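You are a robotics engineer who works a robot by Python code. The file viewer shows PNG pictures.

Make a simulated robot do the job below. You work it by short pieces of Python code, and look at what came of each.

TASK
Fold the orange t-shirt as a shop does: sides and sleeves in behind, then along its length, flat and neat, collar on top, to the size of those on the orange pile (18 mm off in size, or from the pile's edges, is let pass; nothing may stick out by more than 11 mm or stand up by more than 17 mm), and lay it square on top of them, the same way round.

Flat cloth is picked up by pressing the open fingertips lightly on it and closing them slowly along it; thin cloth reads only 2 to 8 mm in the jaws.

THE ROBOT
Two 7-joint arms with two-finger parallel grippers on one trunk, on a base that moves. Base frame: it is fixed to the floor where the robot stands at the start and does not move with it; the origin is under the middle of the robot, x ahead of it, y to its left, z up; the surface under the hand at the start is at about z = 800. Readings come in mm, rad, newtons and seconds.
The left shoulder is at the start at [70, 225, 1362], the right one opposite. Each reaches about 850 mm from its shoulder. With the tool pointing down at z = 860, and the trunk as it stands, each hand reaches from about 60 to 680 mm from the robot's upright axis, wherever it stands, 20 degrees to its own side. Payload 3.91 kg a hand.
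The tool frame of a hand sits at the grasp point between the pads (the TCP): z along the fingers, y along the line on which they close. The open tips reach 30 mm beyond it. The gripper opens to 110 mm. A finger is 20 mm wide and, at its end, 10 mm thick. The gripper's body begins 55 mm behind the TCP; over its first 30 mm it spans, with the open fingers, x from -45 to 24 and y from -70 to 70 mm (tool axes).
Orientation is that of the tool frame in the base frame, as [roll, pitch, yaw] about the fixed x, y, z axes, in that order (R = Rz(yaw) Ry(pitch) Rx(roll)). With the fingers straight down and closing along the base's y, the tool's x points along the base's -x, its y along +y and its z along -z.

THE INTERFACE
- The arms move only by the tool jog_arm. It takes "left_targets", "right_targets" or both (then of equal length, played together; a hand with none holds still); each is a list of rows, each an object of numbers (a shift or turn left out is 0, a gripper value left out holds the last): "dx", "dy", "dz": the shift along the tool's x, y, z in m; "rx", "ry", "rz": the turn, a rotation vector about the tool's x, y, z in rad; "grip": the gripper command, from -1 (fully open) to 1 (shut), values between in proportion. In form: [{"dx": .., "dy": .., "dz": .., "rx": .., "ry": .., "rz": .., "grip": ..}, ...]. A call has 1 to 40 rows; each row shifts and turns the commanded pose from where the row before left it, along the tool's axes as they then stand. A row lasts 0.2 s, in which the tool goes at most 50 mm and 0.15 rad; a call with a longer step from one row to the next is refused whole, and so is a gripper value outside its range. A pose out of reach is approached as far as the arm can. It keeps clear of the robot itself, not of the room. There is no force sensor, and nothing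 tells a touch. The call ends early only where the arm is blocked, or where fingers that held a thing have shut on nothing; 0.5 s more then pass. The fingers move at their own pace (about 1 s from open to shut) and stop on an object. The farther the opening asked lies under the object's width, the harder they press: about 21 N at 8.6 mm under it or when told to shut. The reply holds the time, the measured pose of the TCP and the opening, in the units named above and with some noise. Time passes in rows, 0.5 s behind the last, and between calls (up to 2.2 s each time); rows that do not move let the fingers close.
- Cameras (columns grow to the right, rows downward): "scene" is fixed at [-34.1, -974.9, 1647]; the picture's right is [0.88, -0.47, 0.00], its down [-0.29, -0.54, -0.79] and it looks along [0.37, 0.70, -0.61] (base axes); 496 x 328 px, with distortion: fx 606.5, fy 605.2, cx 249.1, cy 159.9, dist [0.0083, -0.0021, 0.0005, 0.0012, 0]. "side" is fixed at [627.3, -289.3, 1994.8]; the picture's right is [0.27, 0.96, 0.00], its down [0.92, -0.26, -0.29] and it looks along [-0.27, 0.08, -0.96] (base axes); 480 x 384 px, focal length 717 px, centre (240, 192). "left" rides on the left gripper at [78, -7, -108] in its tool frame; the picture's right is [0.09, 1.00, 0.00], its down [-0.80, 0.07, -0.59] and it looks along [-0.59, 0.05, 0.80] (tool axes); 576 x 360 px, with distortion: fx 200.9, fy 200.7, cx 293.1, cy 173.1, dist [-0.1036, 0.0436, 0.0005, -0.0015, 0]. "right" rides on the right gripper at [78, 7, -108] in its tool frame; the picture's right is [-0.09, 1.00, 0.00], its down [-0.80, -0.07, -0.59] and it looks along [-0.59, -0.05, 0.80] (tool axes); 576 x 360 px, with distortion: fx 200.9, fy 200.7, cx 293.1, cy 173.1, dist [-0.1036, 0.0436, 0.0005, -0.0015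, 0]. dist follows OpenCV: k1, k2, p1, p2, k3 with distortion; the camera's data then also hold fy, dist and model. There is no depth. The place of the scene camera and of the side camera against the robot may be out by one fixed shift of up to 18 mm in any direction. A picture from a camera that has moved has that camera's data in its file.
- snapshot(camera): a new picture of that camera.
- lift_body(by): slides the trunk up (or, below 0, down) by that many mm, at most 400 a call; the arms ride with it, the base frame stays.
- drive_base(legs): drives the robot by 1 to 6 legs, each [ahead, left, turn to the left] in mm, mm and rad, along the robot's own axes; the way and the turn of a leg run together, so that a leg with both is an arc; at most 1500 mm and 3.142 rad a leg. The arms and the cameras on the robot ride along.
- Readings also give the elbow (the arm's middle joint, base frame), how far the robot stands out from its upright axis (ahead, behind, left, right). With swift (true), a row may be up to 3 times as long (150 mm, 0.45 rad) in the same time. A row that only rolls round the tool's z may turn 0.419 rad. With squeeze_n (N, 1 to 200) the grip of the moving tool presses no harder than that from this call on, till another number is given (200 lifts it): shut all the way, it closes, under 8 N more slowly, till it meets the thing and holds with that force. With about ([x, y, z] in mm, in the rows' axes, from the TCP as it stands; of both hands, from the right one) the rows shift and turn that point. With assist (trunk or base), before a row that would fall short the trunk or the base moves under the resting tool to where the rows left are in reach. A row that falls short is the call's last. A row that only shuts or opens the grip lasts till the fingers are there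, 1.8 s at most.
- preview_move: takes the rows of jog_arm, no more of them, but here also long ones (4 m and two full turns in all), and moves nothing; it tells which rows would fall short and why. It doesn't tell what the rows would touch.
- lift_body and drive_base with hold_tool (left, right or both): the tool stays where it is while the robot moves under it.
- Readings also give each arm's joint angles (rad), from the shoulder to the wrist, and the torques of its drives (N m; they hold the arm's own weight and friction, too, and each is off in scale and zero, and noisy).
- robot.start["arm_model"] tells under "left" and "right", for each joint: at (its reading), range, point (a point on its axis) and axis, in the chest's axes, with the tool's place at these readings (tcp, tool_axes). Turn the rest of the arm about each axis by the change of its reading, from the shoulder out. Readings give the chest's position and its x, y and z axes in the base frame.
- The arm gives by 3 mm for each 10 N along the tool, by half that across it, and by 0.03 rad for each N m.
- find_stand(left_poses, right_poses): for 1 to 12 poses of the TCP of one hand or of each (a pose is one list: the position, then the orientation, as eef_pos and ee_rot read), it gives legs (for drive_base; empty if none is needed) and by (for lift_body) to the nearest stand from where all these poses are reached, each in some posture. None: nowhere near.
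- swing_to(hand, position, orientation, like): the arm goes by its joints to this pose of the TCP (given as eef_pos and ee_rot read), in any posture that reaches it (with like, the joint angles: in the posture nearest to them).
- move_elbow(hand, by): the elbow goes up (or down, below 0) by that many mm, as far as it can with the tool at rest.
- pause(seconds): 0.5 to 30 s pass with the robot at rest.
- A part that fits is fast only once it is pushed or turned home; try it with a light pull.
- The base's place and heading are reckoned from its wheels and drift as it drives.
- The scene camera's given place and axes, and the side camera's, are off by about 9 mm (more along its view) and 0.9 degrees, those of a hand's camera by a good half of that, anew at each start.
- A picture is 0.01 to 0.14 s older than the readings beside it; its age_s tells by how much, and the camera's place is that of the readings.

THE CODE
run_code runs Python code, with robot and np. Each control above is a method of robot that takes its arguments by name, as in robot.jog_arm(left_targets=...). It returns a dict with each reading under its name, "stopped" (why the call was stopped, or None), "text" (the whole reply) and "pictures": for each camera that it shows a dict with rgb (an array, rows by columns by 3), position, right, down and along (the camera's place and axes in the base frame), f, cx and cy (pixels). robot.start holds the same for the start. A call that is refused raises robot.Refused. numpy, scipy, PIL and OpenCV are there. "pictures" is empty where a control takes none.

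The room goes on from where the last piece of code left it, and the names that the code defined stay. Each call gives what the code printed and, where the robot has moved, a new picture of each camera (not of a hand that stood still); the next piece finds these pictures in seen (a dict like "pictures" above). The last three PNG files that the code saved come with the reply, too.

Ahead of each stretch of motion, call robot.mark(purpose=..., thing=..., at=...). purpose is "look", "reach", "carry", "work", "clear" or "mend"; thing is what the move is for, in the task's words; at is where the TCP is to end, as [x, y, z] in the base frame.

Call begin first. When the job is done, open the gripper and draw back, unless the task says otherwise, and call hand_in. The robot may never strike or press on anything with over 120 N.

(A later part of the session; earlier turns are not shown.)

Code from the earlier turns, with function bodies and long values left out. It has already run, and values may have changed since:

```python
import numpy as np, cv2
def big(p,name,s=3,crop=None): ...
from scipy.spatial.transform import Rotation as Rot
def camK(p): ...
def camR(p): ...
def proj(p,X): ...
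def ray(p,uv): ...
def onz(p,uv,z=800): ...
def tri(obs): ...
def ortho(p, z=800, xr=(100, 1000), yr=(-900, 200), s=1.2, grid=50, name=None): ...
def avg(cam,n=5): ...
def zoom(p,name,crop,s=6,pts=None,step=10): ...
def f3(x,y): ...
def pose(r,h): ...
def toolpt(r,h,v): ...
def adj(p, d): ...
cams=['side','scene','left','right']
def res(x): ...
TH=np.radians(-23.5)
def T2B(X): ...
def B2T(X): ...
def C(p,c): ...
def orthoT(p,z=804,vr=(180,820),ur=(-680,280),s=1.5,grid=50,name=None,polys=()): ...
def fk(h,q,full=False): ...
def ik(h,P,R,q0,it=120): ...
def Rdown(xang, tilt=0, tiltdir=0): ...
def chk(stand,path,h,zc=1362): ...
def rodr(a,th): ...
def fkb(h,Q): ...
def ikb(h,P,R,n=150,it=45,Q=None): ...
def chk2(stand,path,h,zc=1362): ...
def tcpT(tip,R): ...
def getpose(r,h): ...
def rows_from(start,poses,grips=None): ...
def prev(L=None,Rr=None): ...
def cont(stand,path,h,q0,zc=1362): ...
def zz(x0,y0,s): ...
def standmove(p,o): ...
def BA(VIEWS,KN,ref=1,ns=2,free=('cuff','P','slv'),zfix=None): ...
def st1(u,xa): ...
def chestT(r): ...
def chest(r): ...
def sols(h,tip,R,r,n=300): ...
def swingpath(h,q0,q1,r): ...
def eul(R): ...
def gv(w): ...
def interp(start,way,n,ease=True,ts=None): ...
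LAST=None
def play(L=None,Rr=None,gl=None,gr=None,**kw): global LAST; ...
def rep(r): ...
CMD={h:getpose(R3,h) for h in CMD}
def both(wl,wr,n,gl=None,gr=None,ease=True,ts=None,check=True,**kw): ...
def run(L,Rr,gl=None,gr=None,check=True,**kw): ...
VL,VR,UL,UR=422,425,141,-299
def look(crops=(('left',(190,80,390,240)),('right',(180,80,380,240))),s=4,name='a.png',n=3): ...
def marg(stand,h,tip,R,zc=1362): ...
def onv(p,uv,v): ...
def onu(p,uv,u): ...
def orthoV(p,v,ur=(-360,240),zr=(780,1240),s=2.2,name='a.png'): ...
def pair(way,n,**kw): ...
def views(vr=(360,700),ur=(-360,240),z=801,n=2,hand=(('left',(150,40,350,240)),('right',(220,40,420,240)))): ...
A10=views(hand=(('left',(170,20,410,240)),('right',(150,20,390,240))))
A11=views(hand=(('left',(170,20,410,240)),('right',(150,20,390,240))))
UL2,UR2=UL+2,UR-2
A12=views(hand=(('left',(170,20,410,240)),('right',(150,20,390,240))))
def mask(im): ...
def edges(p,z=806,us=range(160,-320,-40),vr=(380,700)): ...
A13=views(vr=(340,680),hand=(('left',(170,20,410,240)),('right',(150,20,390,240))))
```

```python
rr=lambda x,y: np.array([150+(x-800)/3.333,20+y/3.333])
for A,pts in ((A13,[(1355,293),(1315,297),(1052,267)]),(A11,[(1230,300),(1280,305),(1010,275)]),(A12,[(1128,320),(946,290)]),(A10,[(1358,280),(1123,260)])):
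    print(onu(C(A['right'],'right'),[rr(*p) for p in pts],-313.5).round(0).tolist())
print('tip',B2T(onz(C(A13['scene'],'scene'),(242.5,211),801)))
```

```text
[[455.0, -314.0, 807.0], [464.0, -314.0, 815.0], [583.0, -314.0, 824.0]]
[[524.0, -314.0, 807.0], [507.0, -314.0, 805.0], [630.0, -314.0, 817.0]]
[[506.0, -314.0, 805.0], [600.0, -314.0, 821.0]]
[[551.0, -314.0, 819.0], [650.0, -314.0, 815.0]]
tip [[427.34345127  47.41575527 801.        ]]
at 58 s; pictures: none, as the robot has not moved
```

```python
robot.mark(purpose='work',thing='orange t-shirt: lay the near fold down, side and sleeve in behind',at=T2B([368,UR2,835]).tolist())
r=both([([423,UL2+1,853],Rdown(90,41)),([405,UL2,831],Rdown(90,43)),([386,UL2,813],Rdown(90,44))],[([430,UR2-1,853],Rdown(270,41)),([411,UR2,831],Rdown(270,43)),([390,UR2,813.5],Rdown(270,44))],11)
A14=views(vr=(320,660),hand=(('left',(170,20,410,240)),('right',(150,20,390,240))));zoom(A14['scene'],'c.png',(185,110,400,328),4)
edges(C(A14['side'],'side'),z=808,vr=(340,680))
```

```text
left [385.9 141.7 813.6] err [-0.1 -1.3  0.6] [ 0.1 -0.1 -0.2] w 3.7 tq [11.35, 5.69, 3.59, 4.07, 1.09, -0.21, 0.04]
right [ 389.6 -301.1  813.9] err [-0.4 -0.1  0.4] [-0.1  0.2 -0. ] w 3.3 tq [5.77, 5.47, 2.77, 3.17, 1.19, -0.04, 0.0]
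160 far 562.0 near 374.0 w 188.0
120 far 565.0 near 378.0 w 187.0
80 far 567.5 near 377.5 w 190.0
40 far 569.0 near 376.5 w 192.5
0 far 571.5 near 377.0 w 194.5
-40 far 573.0 near 375.5 w 197.5
-80 far 574.0 near 375.0 w 199.0
-120 far 573.5 near 375.0 w 198.5
-160 far 573.0 near 376.0 w 197.0
-200 far 574.0 near 376.5 w 197.5
-240 far 574.0 near 377.0 w 197.0
-280 far 573.5 near 378.0 w 195.5
at 62 s; pictures: scene, right, left, side, a.png, b.png, c.png
```

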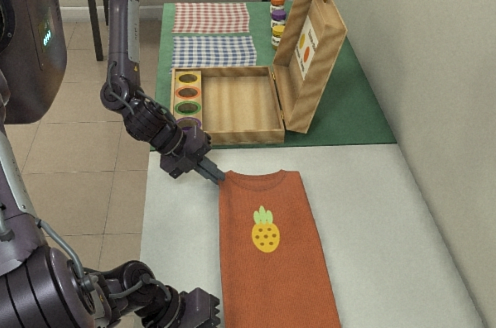

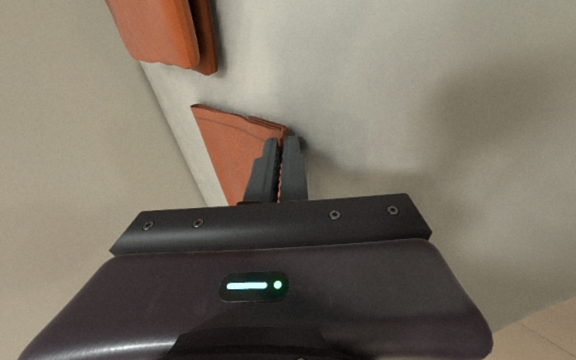

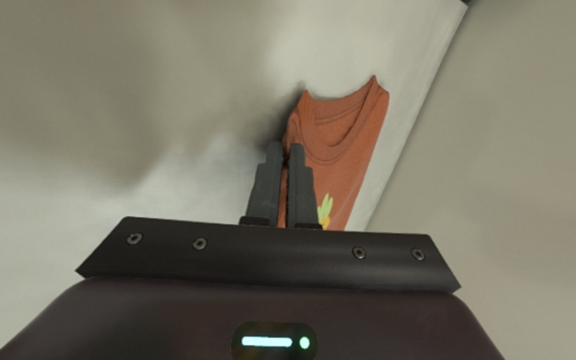

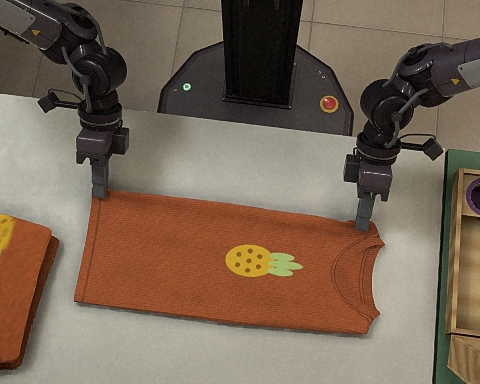

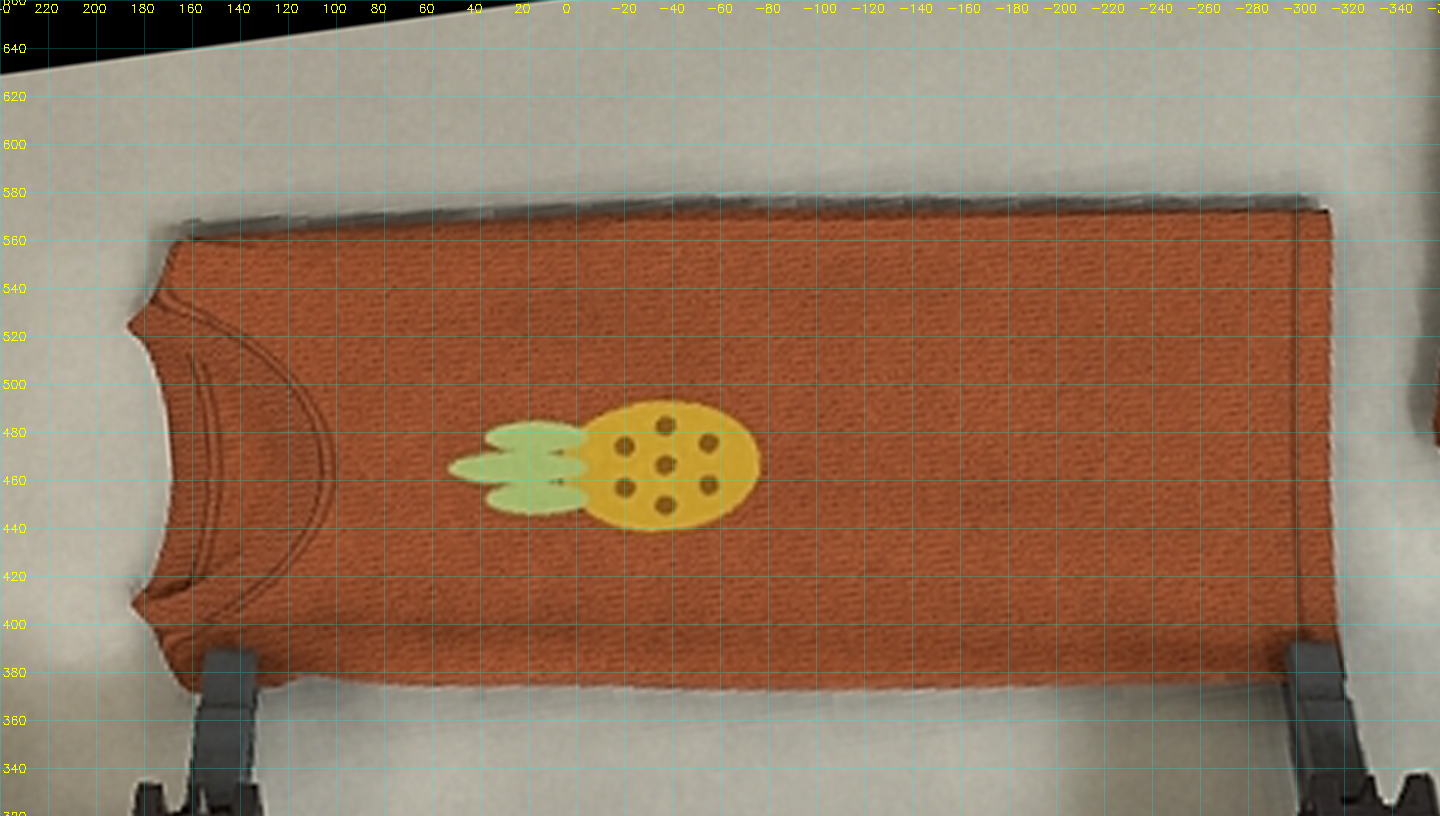

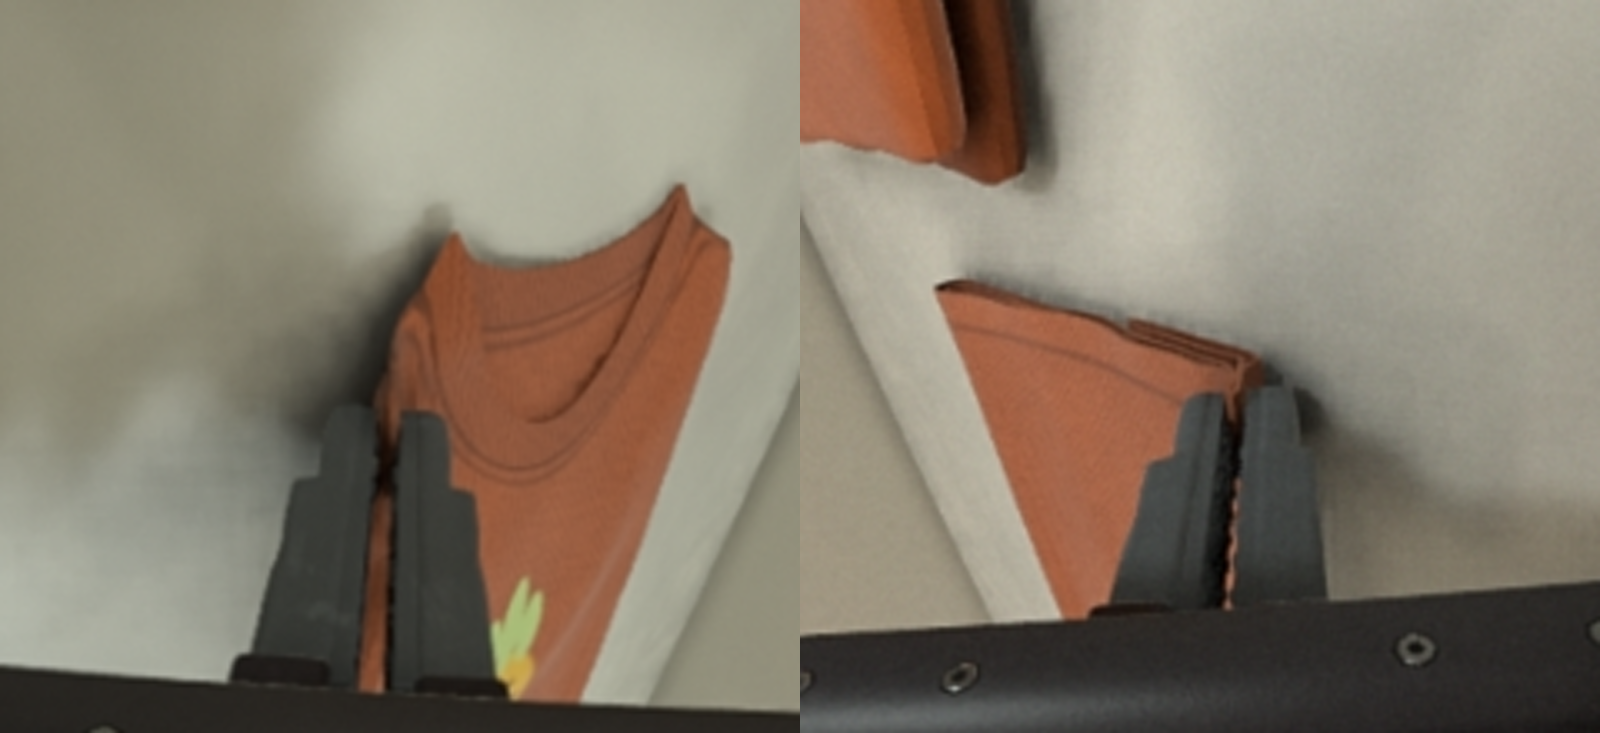

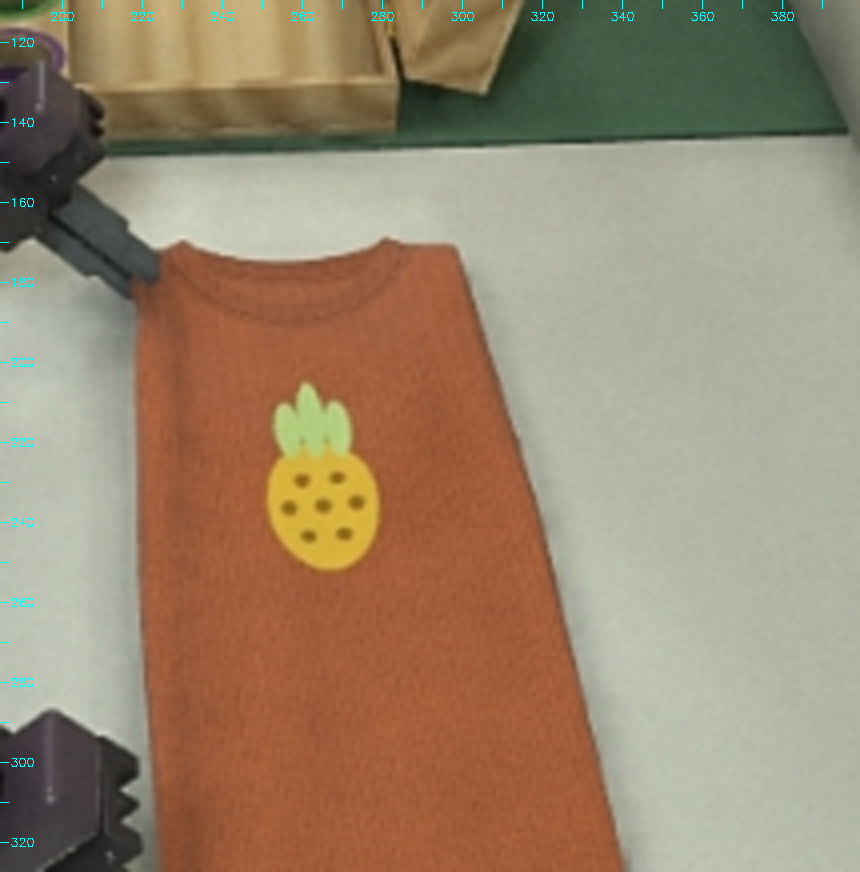

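```python
robot.mark(purpose='clear',thing='orange t-shirt, sides folded in',at=T2B([335,UR2,900]).tolist())
pl,pr=CMD['left'][0],CMD['right'][0]
def rel(p,xa):
    R=Rdown(xa,44)
    return [(p+[0,0,.5],R),(p+[0,0,1],R),(p+[-.5,0,1.5],R),(p+[-1,0,2],R),(p+[-3,0,2.3],R)]+interp((p+[-3,0,2.3],R),[(p+[-22,0,6],R),(p+[-38,0,25],Rdown(xa,38)),(p+[-42,0,65],Rdown(xa,25))],8)
g=[16]*8+[22,30,38,46,46]
r=run(rel(pl,90),rel(pr,270),g,g)
A15=views(vr=(320,660),z=808,hand=(('left',(170,20,450,240)),('right',(120,20,400,240))));zoom(A15['scene'],'c.png',(185,110,400,328),4)
edges(C(A15['side'],'side'),z=806,vr=(340,680))
```

```text
left [344.  141.4 878.3] err [ 0.  -1.6  0.3] [ 0.3 -0.2  0.1] w 45.9 tq [10.74, 5.47, 4.64, 4.67, 0.49, -0.22, 0.1]
right [ 348.3 -301.3  878.6] err [ 0.3 -0.3  0.1] [ 0.2 -0.   0.1] w 46.2 tq [6.26, 5.17, 4.05, 3.79, 0.62, -0.19, -0.01]
160 far 561.0 near 378.5 w 182.5
120 far 564.0 near 372.5 w 191.5
80 far 567.0 near 373.0 w 194.0
40 far 569.0 near 373.5 w 195.5
0 far 571.5 near 374.5 w 197.0
-40 far 573.0 near 373.5 w 199.5
-80 far 573.5 near 373.5 w 200.0
-120 far 573.5 near 374.0 w 199.5
-160 far 573.5 near 374.5 w 199.0
-200 far 574.0 near 374.5 w 199.5
-240 far 574.0 near 375.5 w 198.5
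-280 far 573.5 near 376.0 w 197.5
at 65 s; pictures: scene, right, left, side, a.png, b.png, c.png
```

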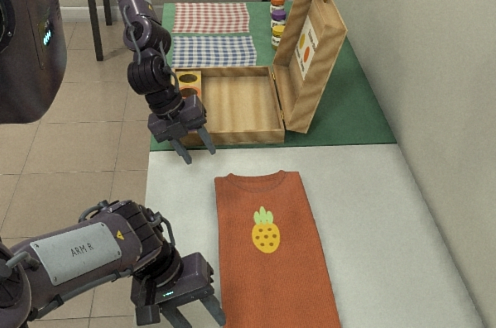

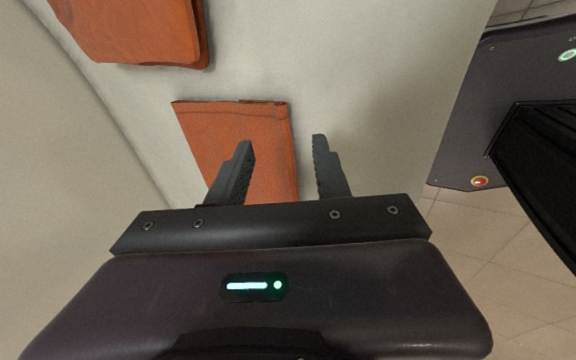

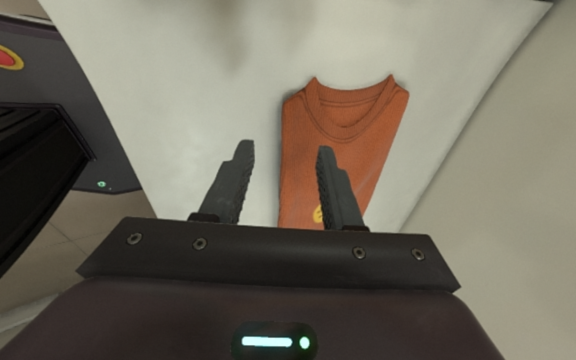

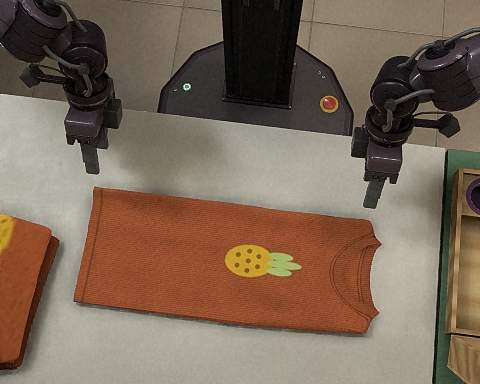

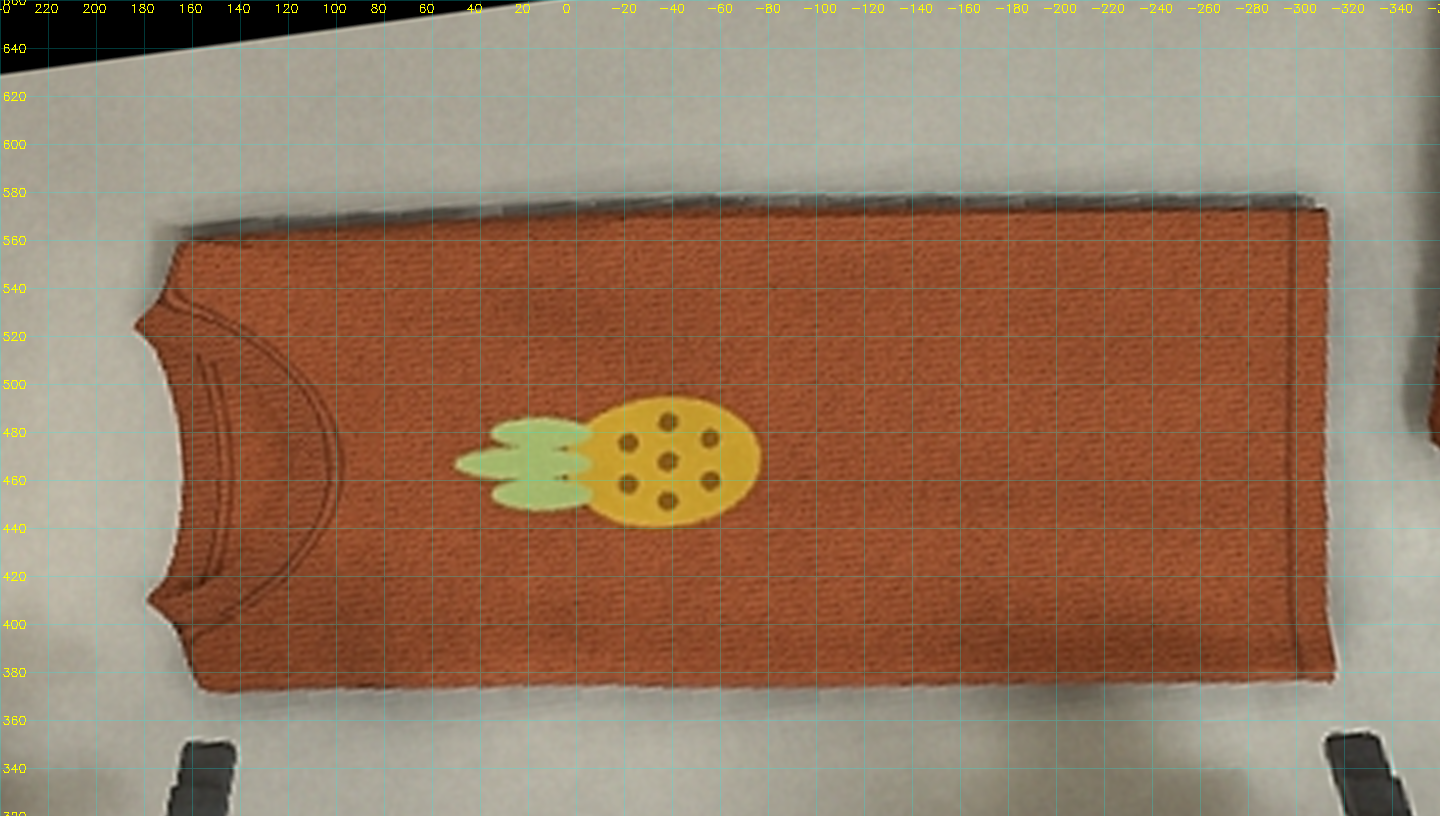

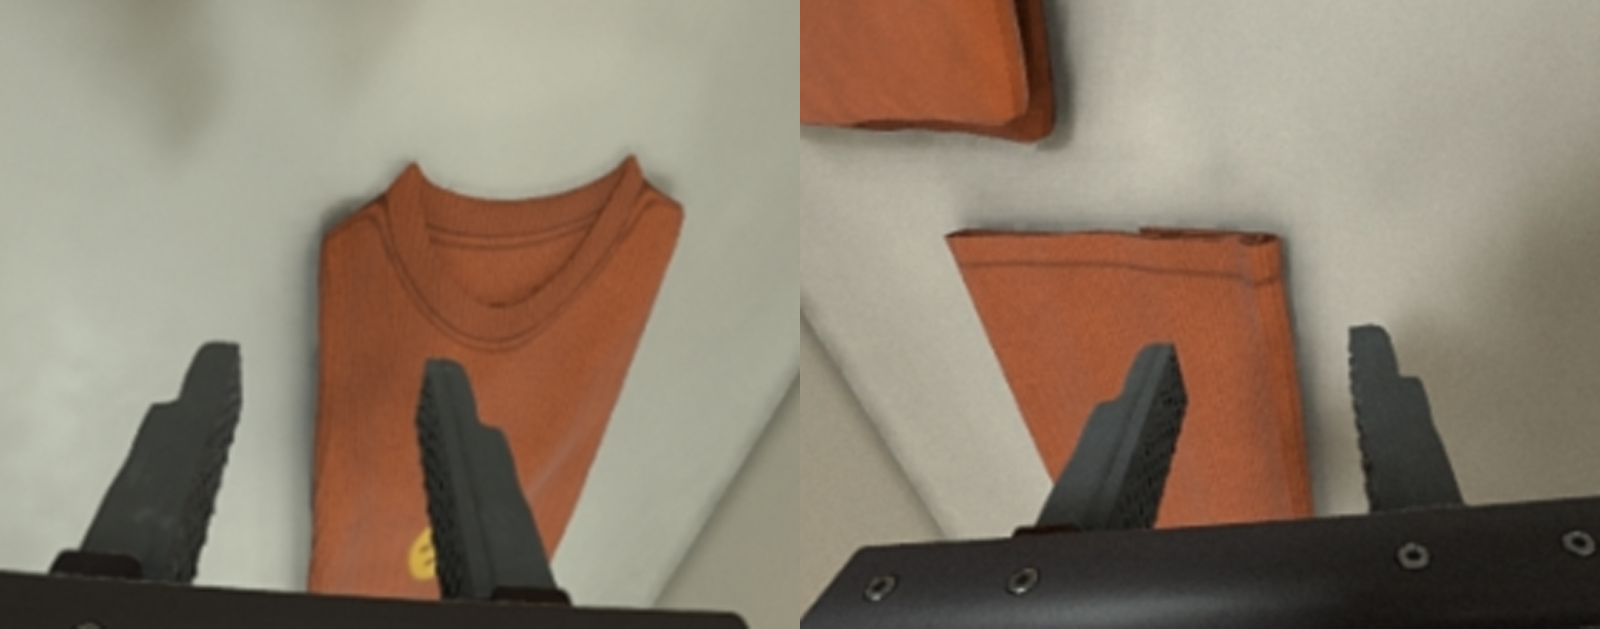

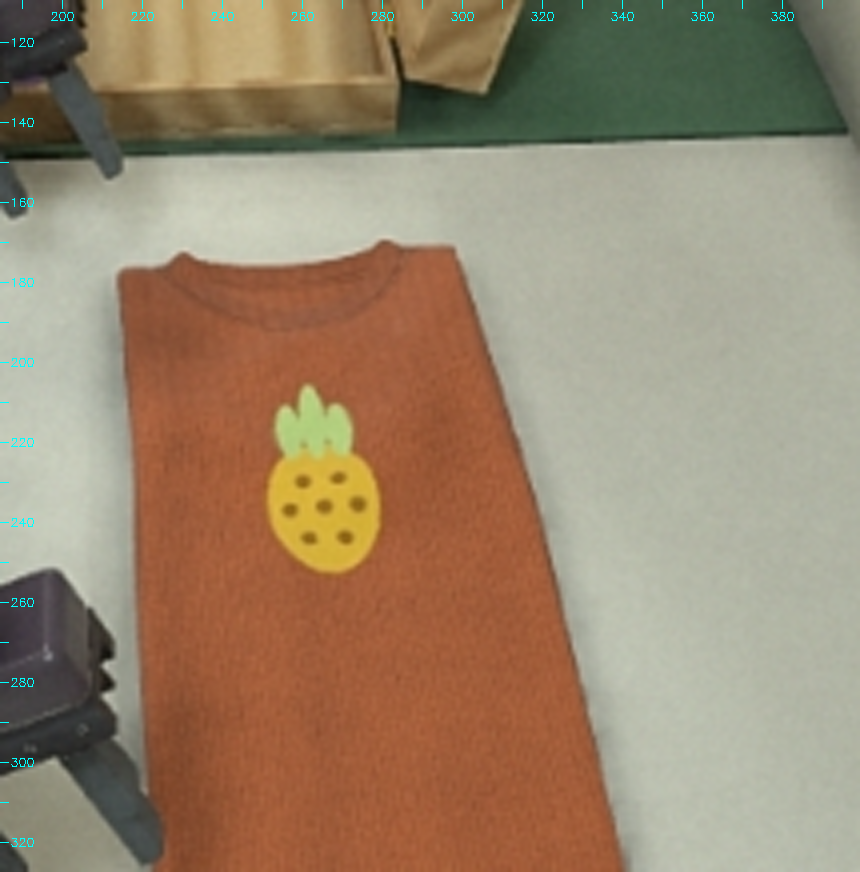

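```python
PL=np.array([389,-77.]);PR=np.array([558.5,-73.])
def pv(L,Rr):
    k={}
    if L: k['left_targets']=rows_from(CMD['left'],L)
    if Rr: k['right_targets']=rows_from(CMD['right'],Rr)
    print(robot.preview_move(**k)['text'])
SEP=np.linalg.norm(PR-PL);A_0=np.degrees(np.arctan2(*(PR-PL)[::-1]));print(SEP,A_0)
def duo(c,z,ang,tilt=0,sep=None):
    # ang: heading from the left hand to the right one; the collar points to ang+90
    sep=sep or SEP;d=np.array([np.cos(np.radians(ang)),np.sin(np.radians(ang))])
    c=np.array(c,float)
    return (np.r_[c-d*sep/2,z],Rdown(180+ang,tilt,ang+90)),(np.r_[c+d*sep/2,z],Rdown(ang,tilt,ang+90))
C0=(PL+PR)/2
nA=14
La=interp(CMD['left'],[([370,20,890],Rdown(140,8)),(np.r_[PL,835],Rdown(180+A_0))],nA)
Ra=interp(CMD['right'],[([470,-190,895],Rdown(315,8)),(np.r_[PR,835],Rdown(A_0))],nA)
rest=[duo(C0,804,A_0),duo(C0,900,A_0),duo(C0,1000,A_0),duo(C0,1075,-15),duo(C0,1085,-45),duo(C0+[20,0],1085,-70,10),duo(C0+[40,0],1085,-90,20)]
pv(La+[a for a,b in rest],Ra+[b for a,b in rest])
```

```text
169.54719107080481 1.3518618755592295
left hand would fall short: row 17, 18, 19, 20, 21 (row 17: joint 6 at its end (1 is at the shoulder); short by 18.0 mm and 0.0 rad; another posture of the arm reaches the last pose; with assist the robot looks for a place from which the rows are in reach)
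at 65 s; pictures: scene, side
```

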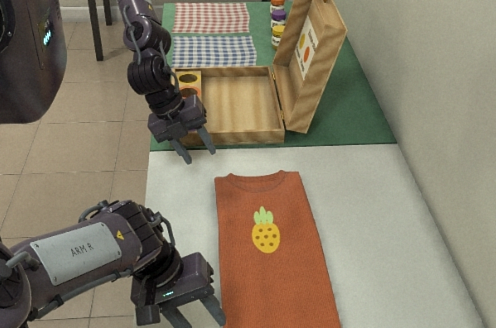

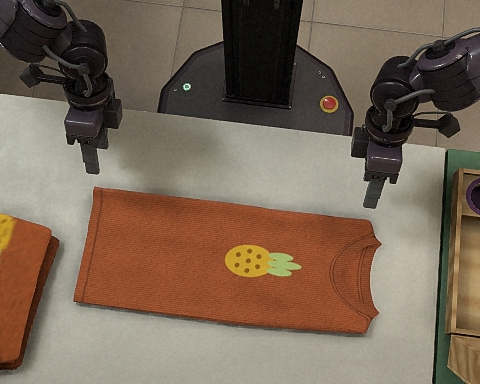

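```python
print(LAST['text'])
for nm,rest in dict(
 a=[duo(C0,804,A_0),duo(C0,900,A_0),duo(C0,940,A_0),duo(C0,960,A_0),duo(C0,980,A_0),duo(C0,990,A_0),duo(C0+[20,0],995,-30),duo(C0+[40,0],1000,-60,10),duo(C0+[60,0],1000,-90,20)],
 b=[duo(C0,804,A_0),duo(C0,900,A_0),duo(C0+[10,0],960,A_0),duo(C0+[20,0],1000,-10,10),duo(C0+[30,0],1050,-30,20),duo(C0+[50,0],1080,-60,30),duo(C0+[70,0],1085,-90,35)]).items():
    print(nm);pv(La+[a for a,b in rest],Ra+[b for a,b in rest])
```

```text
clock: 65.1
left_eef_pos: [360.1, -2.6, 905.4]
left_ee_rot: [2.702, -0.005, 1.162]
left_grip_width: 45.9
left_joint angles: [0.813, 1.241, -1.787, 2.22, -0.283, -0.944, 0.298]
left_joint torques: [10.74, 5.47, 4.64, 4.67, 0.49, -0.22, 0.1]
left_elbow: [311.0, 324.0, 1280.0]
right_eef_pos: [187.6, -410.2, 905.8]
right_ee_rot: [-2.705, 0.003, -1.979]
right_grip_width: 46.2
right_joint angles: [0.812, 1.237, -1.768, 2.215, -0.316, -0.934, 0.325]
right_joint torques: [6.26, 5.17, 4.05, 3.79, 0.62, -0.19, -0.01]
right_elbow: [-86.0, -598.0, 1279.0]
left joints allow a turn about the tool's z of: [3.665, -4.712]
right joints allow a turn about the tool's z of: [2.793, -3.665]
trunk travel left (down, up): [-857.0, 83.0]
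robot x, y, heading: [-27.1, -79.7, -0.41]
stands out: [370.0, 260.0, 570.0, 570.0]
chest position: [-23.3, -78.7, 1362.4]
chest axes: [[0.918, -0.3966, -0.0026], [0.3966, 0.918, 0.0001], [0.0024, -0.0011, 1.0]]
a
left hand would fall short: row 20, 21, 22, 23 (row 20: joint 6 at its end (1 is at the shoulder); short by 8.0 mm and 0.0 rad; another posture of the arm reaches the last pose; with assist the robot looks for a place from which the rows are in reach)
b
left hand would fall short: row 18, 19, 20, 21 (row 18: joint 6 at its end (1 is at the shoulder); short by 28.0 mm and 0.175 rad; another posture of the arm reaches the last pose; with assist the robot looks for a place from which the rows are in reach)
at 65 s; pictures: scene, side
```

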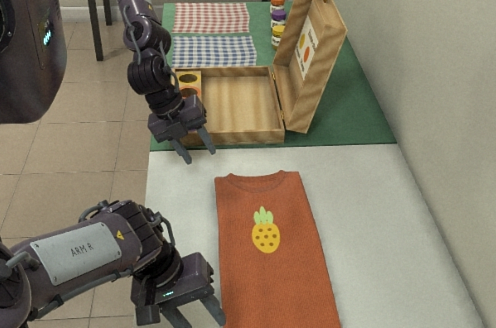

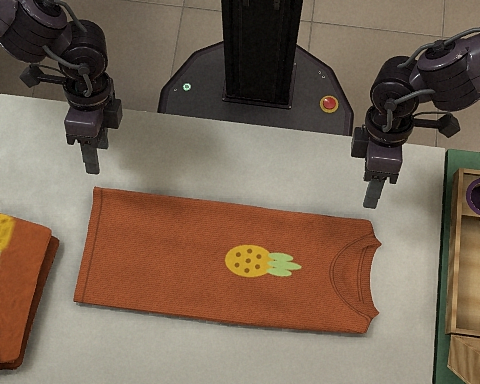

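```python
for z in (804,900,1000,1080):
    Q,m,el=sols('left',np.r_[PL,z],Rdown(181),LAST,n=250);o=np.argsort(el[:,2]);print(z)
    last=-1e9
    for i in o:
        if el[i,2]-last>28: print('  ',Q[i].round(2),m[i].round(2),el[i].round());last=el[i,2]
rest=[duo(C0,804,A_0),duo(C0,900,A_0),duo(C0,1000,A_0),duo(C0,1075,-15),duo(C0,1085,-45),duo(C0+[20,0],1085,-70,10),duo(C0+[40,0],1085,-90,20)]
for nm,way in dict(a=[([400,110,900],Rdown(110,0)),([395,0,900],Rdown(150,0))],b=[([400,100,950],Rdown(110,0)),([392,-50,930],Rdown(170,0))],c=[([400,120,890],Rdown(100,0)),([400,-20,880],Rdown(160,0))]).items():
    L2=interp(CMD['left'],way+[(np.r_[PL,835],Rdown(180+A_0))],nA);print(nm);pv(L2+[a for a,b in rest],Ra+[b for a,b in rest])
```

```text
804
   [ 0.02 -0.01 -0.62  1.5  -0.   -1.52  0.64] 0.39 [  97.  132. 1063.]
   [ 0.43  0.12 -0.84  1.27 -1.36 -1.17  2.13] 0.11 [ 211.  167. 1094.]
   [ 0.65  0.2  -1.2   1.28 -1.34 -0.88  2.38] 0.13 [ 262.  188. 1130.]
   [ 0.83  0.22 -1.47  1.3  -1.26 -0.66  2.53] 0.2 [ 297.  192. 1164.]
   [ 1.01  0.2  -1.73  1.33 -1.17 -0.47  2.67] 0.3 [ 326.  186. 1200.]
   [ 1.14  0.15 -1.92  1.36 -1.07 -0.33  2.78] 0.22 [ 344.  175. 1230.]
   [ 1.29  0.07 -2.16  1.39 -0.93 -0.18  2.94] 0.06 [ 361.  152. 1268.]
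900
   [ 0.03 -0.   -0.65  1.75  0.07 -1.79  0.59] 0.22 [ 102.  133. 1063.]
   [ 0.42  0.12 -1.19  1.57  1.44 -2.01 -0.27] 0.0 [ 205.  164. 1091.]
   [ 1.07  0.25 -1.54  1.56 -1.47 -0.48  2.86] 0.0 [ 335.  203. 1222.]
   [ 1.2   0.24 -1.7   1.59 -1.36 -0.36  2.92] 0.09 [ 350.  201. 1253.]
   [ 1.36  0.21 -1.89  1.62 -1.22 -0.23  3.  ] 0.01 [ 365.  191. 1293.]
   [ 1.73 -0.02 -2.35  1.7  -0.78  0.07 -3.  ] 0.0 [ 374.  127. 1396.]
   [ 1.88 -0.2  -2.55  1.73 -0.51  0.17 -2.83] 0.01 [ 358.   77. 1437.]
1000
   [ 1.87  0.13 -2.11  1.86 -1.02  0.15 -3.  ] 0.0 [ 365.  170. 1440.]
   [ 2.04  0.01 -2.29  1.89 -0.78  0.25 -2.89] 0.11 [ 350.  137. 1485.]
   [ 2.2  -0.14 -2.46  1.92 -0.49  0.32 -2.75] 0.11 [ 324.   93. 1523.]
1080
   [ 1.96  0.21 -1.93  1.92 -1.19  0.27 -3.  ] 0.0 [ 352.  194. 1469.]
   [ 2.12  0.15 -2.09  1.95 -0.99  0.36 -2.93] 0.07 [ 335.  176. 1510.]
   [ 2.25  0.08 -2.21  1.97 -0.8   0.42 -2.86] 0.14 [ 317.  155. 1541.]
   [ 2.4  -0.05 -2.36  1.99 -0.54  0.49 -2.75] 0.2 [ 288.  120. 1573.]
a
left hand would fall short: row 15, 17 (row 15: the arm would meet the other arm; short by 12.0 mm and 0.0 rad; another posture of the arm reaches the last pose; with assist the robot looks for a place from which the rows are in reach)
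b
left hand would fall short: row 15, 17 (row 15: the arm would meet the other arm; short by 12.0 mm and 0.0 rad; another posture of the arm reaches the last pose; with assist the robot looks for a place from which the rows are in reach)
c
left hand would fall short: row 17 (row 17: joint 5, 7 at its end (1 is at the shoulder); short by 51.0 mm and 0.0 rad; another posture of the arm reaches the last pose; with assist the robot looks for a place from which the rows are in reach)
at 65 s; pictures: scene, side
```

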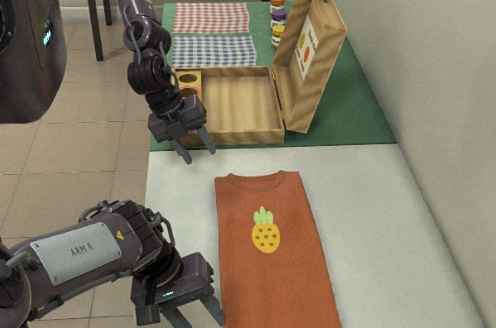

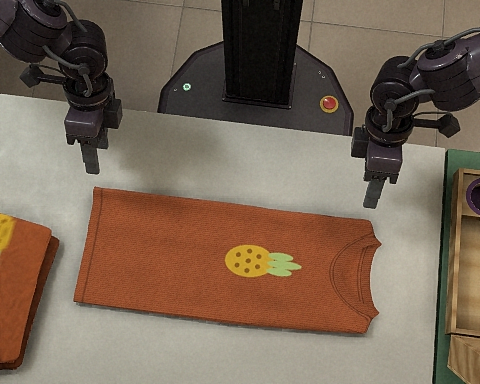

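```python
def standT(r):
    x,y,h=r['robot x, y, heading'];p=B2T([x,y,0]);return np.array([p[0],p[1],np.degrees(h-TH)])
ST=standT(LAST);print(ST)
def xf(pose,sa,sb):
    # a pose seen from stand sa, put in the same place relative to stand sb
    Rz=Rot.from_euler('z',sb[2]-sa[2],degrees=True).as_matrix()
    return Rz@(pose[0]-[sa[0],sa[1],0])+[sb[0],sb[1],0],Rz@pose[1]
PA=-94.5;PC=np.array([568,-464.]);pd=np.array([np.cos(np.radians(PA+90)),np.sin(np.radians(PA+90))])
def plan(S1,S2,zt=1085):
    l0,r0_=xf(CMD['left'],ST,S1),xf(CMD['right'],ST,S1)
    La=interp(l0,[(np.r_[(l0[0][:2]+PL)/2,890],Rdown((90+S1[2]+181)/2,8)),(np.r_[PL,835],Rdown(180+A_0))],10)
    Ra=interp(r0_,[(np.r_[(r0_[0][:2]+PR)/2,890],Rdown((270+S1[2]+361)/2,8)),(np.r_[PR,835],Rdown(A_0))],10)
    up=[duo(C0,z,A_0) for z in (804,870,940,1000,1060)]
    mid=[xf(p,S2,S1) for p in duo(PC+pd*20,zt,PA,20)]
    cm=(mid[0][0]+mid[1][0])[:2]/2;am=PA+S1[2]-S2[2]
    up+=[duo(C0+(cm-C0)*t,1060+(zt-1060)*t,A_0+(am-A_0)*t,20*t) for t in (.33,.66,1)]
    dn=[duo(PC+pd*a,z,PA,t) for a,z,t in ((90,zt,28),(150,zt-5,35),(100,1010,35),(20,940,37),(-50,880,40),(-110,845,44))]
    L=[xf(p,S1,ST) for p in La+[a for a,b in up]]+[xf(a,S2,ST) for a,b in dn]
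    R=[xf(p,S1,ST) for p in Ra+[b for a,b in up]]+[xf(b,S2,ST) for a,b in dn]
    return L,R
for S1 in [(10,-200,20),(10,-250,30),(10,-300,38)]:
    print(S1);pv(*plan(S1,(0,-390,-8)))
```

```text
[  6.92797278 -83.8957877    0.0087304 ]
(10, -200, 20)
every row is in reach
(10, -250, 30)
every row is in reach
(10, -300, 38)
every row is in reach
at 65 s; pictures: scene, side
```

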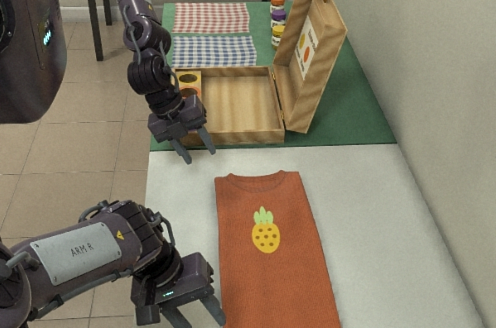

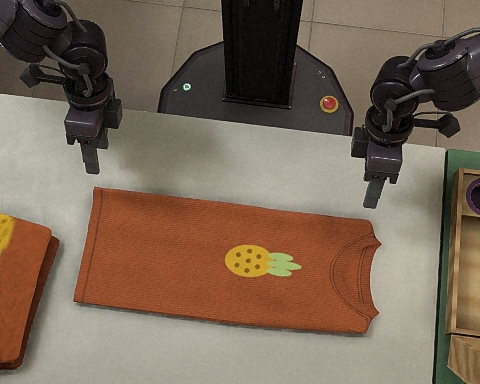

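```python
def leg(s0,s1):
    da=np.radians(s1[2]-s0[2]);a=np.radians(s0[2])+da/2;d=np.array(s1[:2],float)-s0[:2]
    b=np.array([np.cos(a)*d[0]+np.sin(a)*d[1],-np.sin(a)*d[0]+np.cos(a)*d[1]])/np.sinc(da/2/np.pi)
    return [float(b[0]),float(b[1]),float(da)]
robot.mark(purpose='reach',thing='orange t-shirt, both edges at its middle',at=T2B([*PL,835]).tolist())
r=robot.drive_base(legs=[leg(ST,(10,-250,30))]);LAST=r;print(r['text'])
ST=standT(r);print(ST);CMD={h:getpose(r,h) for h in CMD};R16=r
A16={c:avg(c,3) for c in cams}
big(A16['left'],'a.png',2.5);big(A16['right'],'b.png',2.5);big(A16['side'],'c.png',3)
```

```text
clock: 67.4
left_eef_pos: [210.9, 27.8, 905.3]
left_ee_rot: [2.702, -0.005, 1.674]
left_grip_width: 45.9
left_joint angles: [0.812, 1.241, -1.789, 2.22, -0.283, -0.944, 0.298]
left_joint torques: [9.86, 5.14, 5.01, 3.99, 0.43, -0.33, 0.09]
left_elbow: [9.0, 289.0, 1280.0]
right_eef_pos: [259.9, -411.8, 905.8]
right_ee_rot: [-2.707, 0.002, -1.466]
right_grip_width: 46.2
right_joint angles: [0.812, 1.237, -1.768, 2.215, -0.318, -0.934, 0.325]
right_joint torques: [5.8, 5.11, 4.22, 4.04, 0.59, -0.11, 0.05]
right_elbow: [114.0, -709.0, 1279.0]
trunk travel left (down, up): [-858.0, 82.0]
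robot x, y, heading: [-90.7, -219.1, 0.11]
stands out: [370.0, 260.0, 570.0, 570.0]
chest position: [-86.2, -226.5, 1362.4]
chest axes: [[0.9946, 0.104, -0.0022], [-0.104, 0.9946, 0.0006], [0.0022, -0.0003, 1.0]]
[   4.18857225 -237.09440285   29.80253575]
at 67 s; pictures: scene, right, left, side, a.png, b.png, c.png
```

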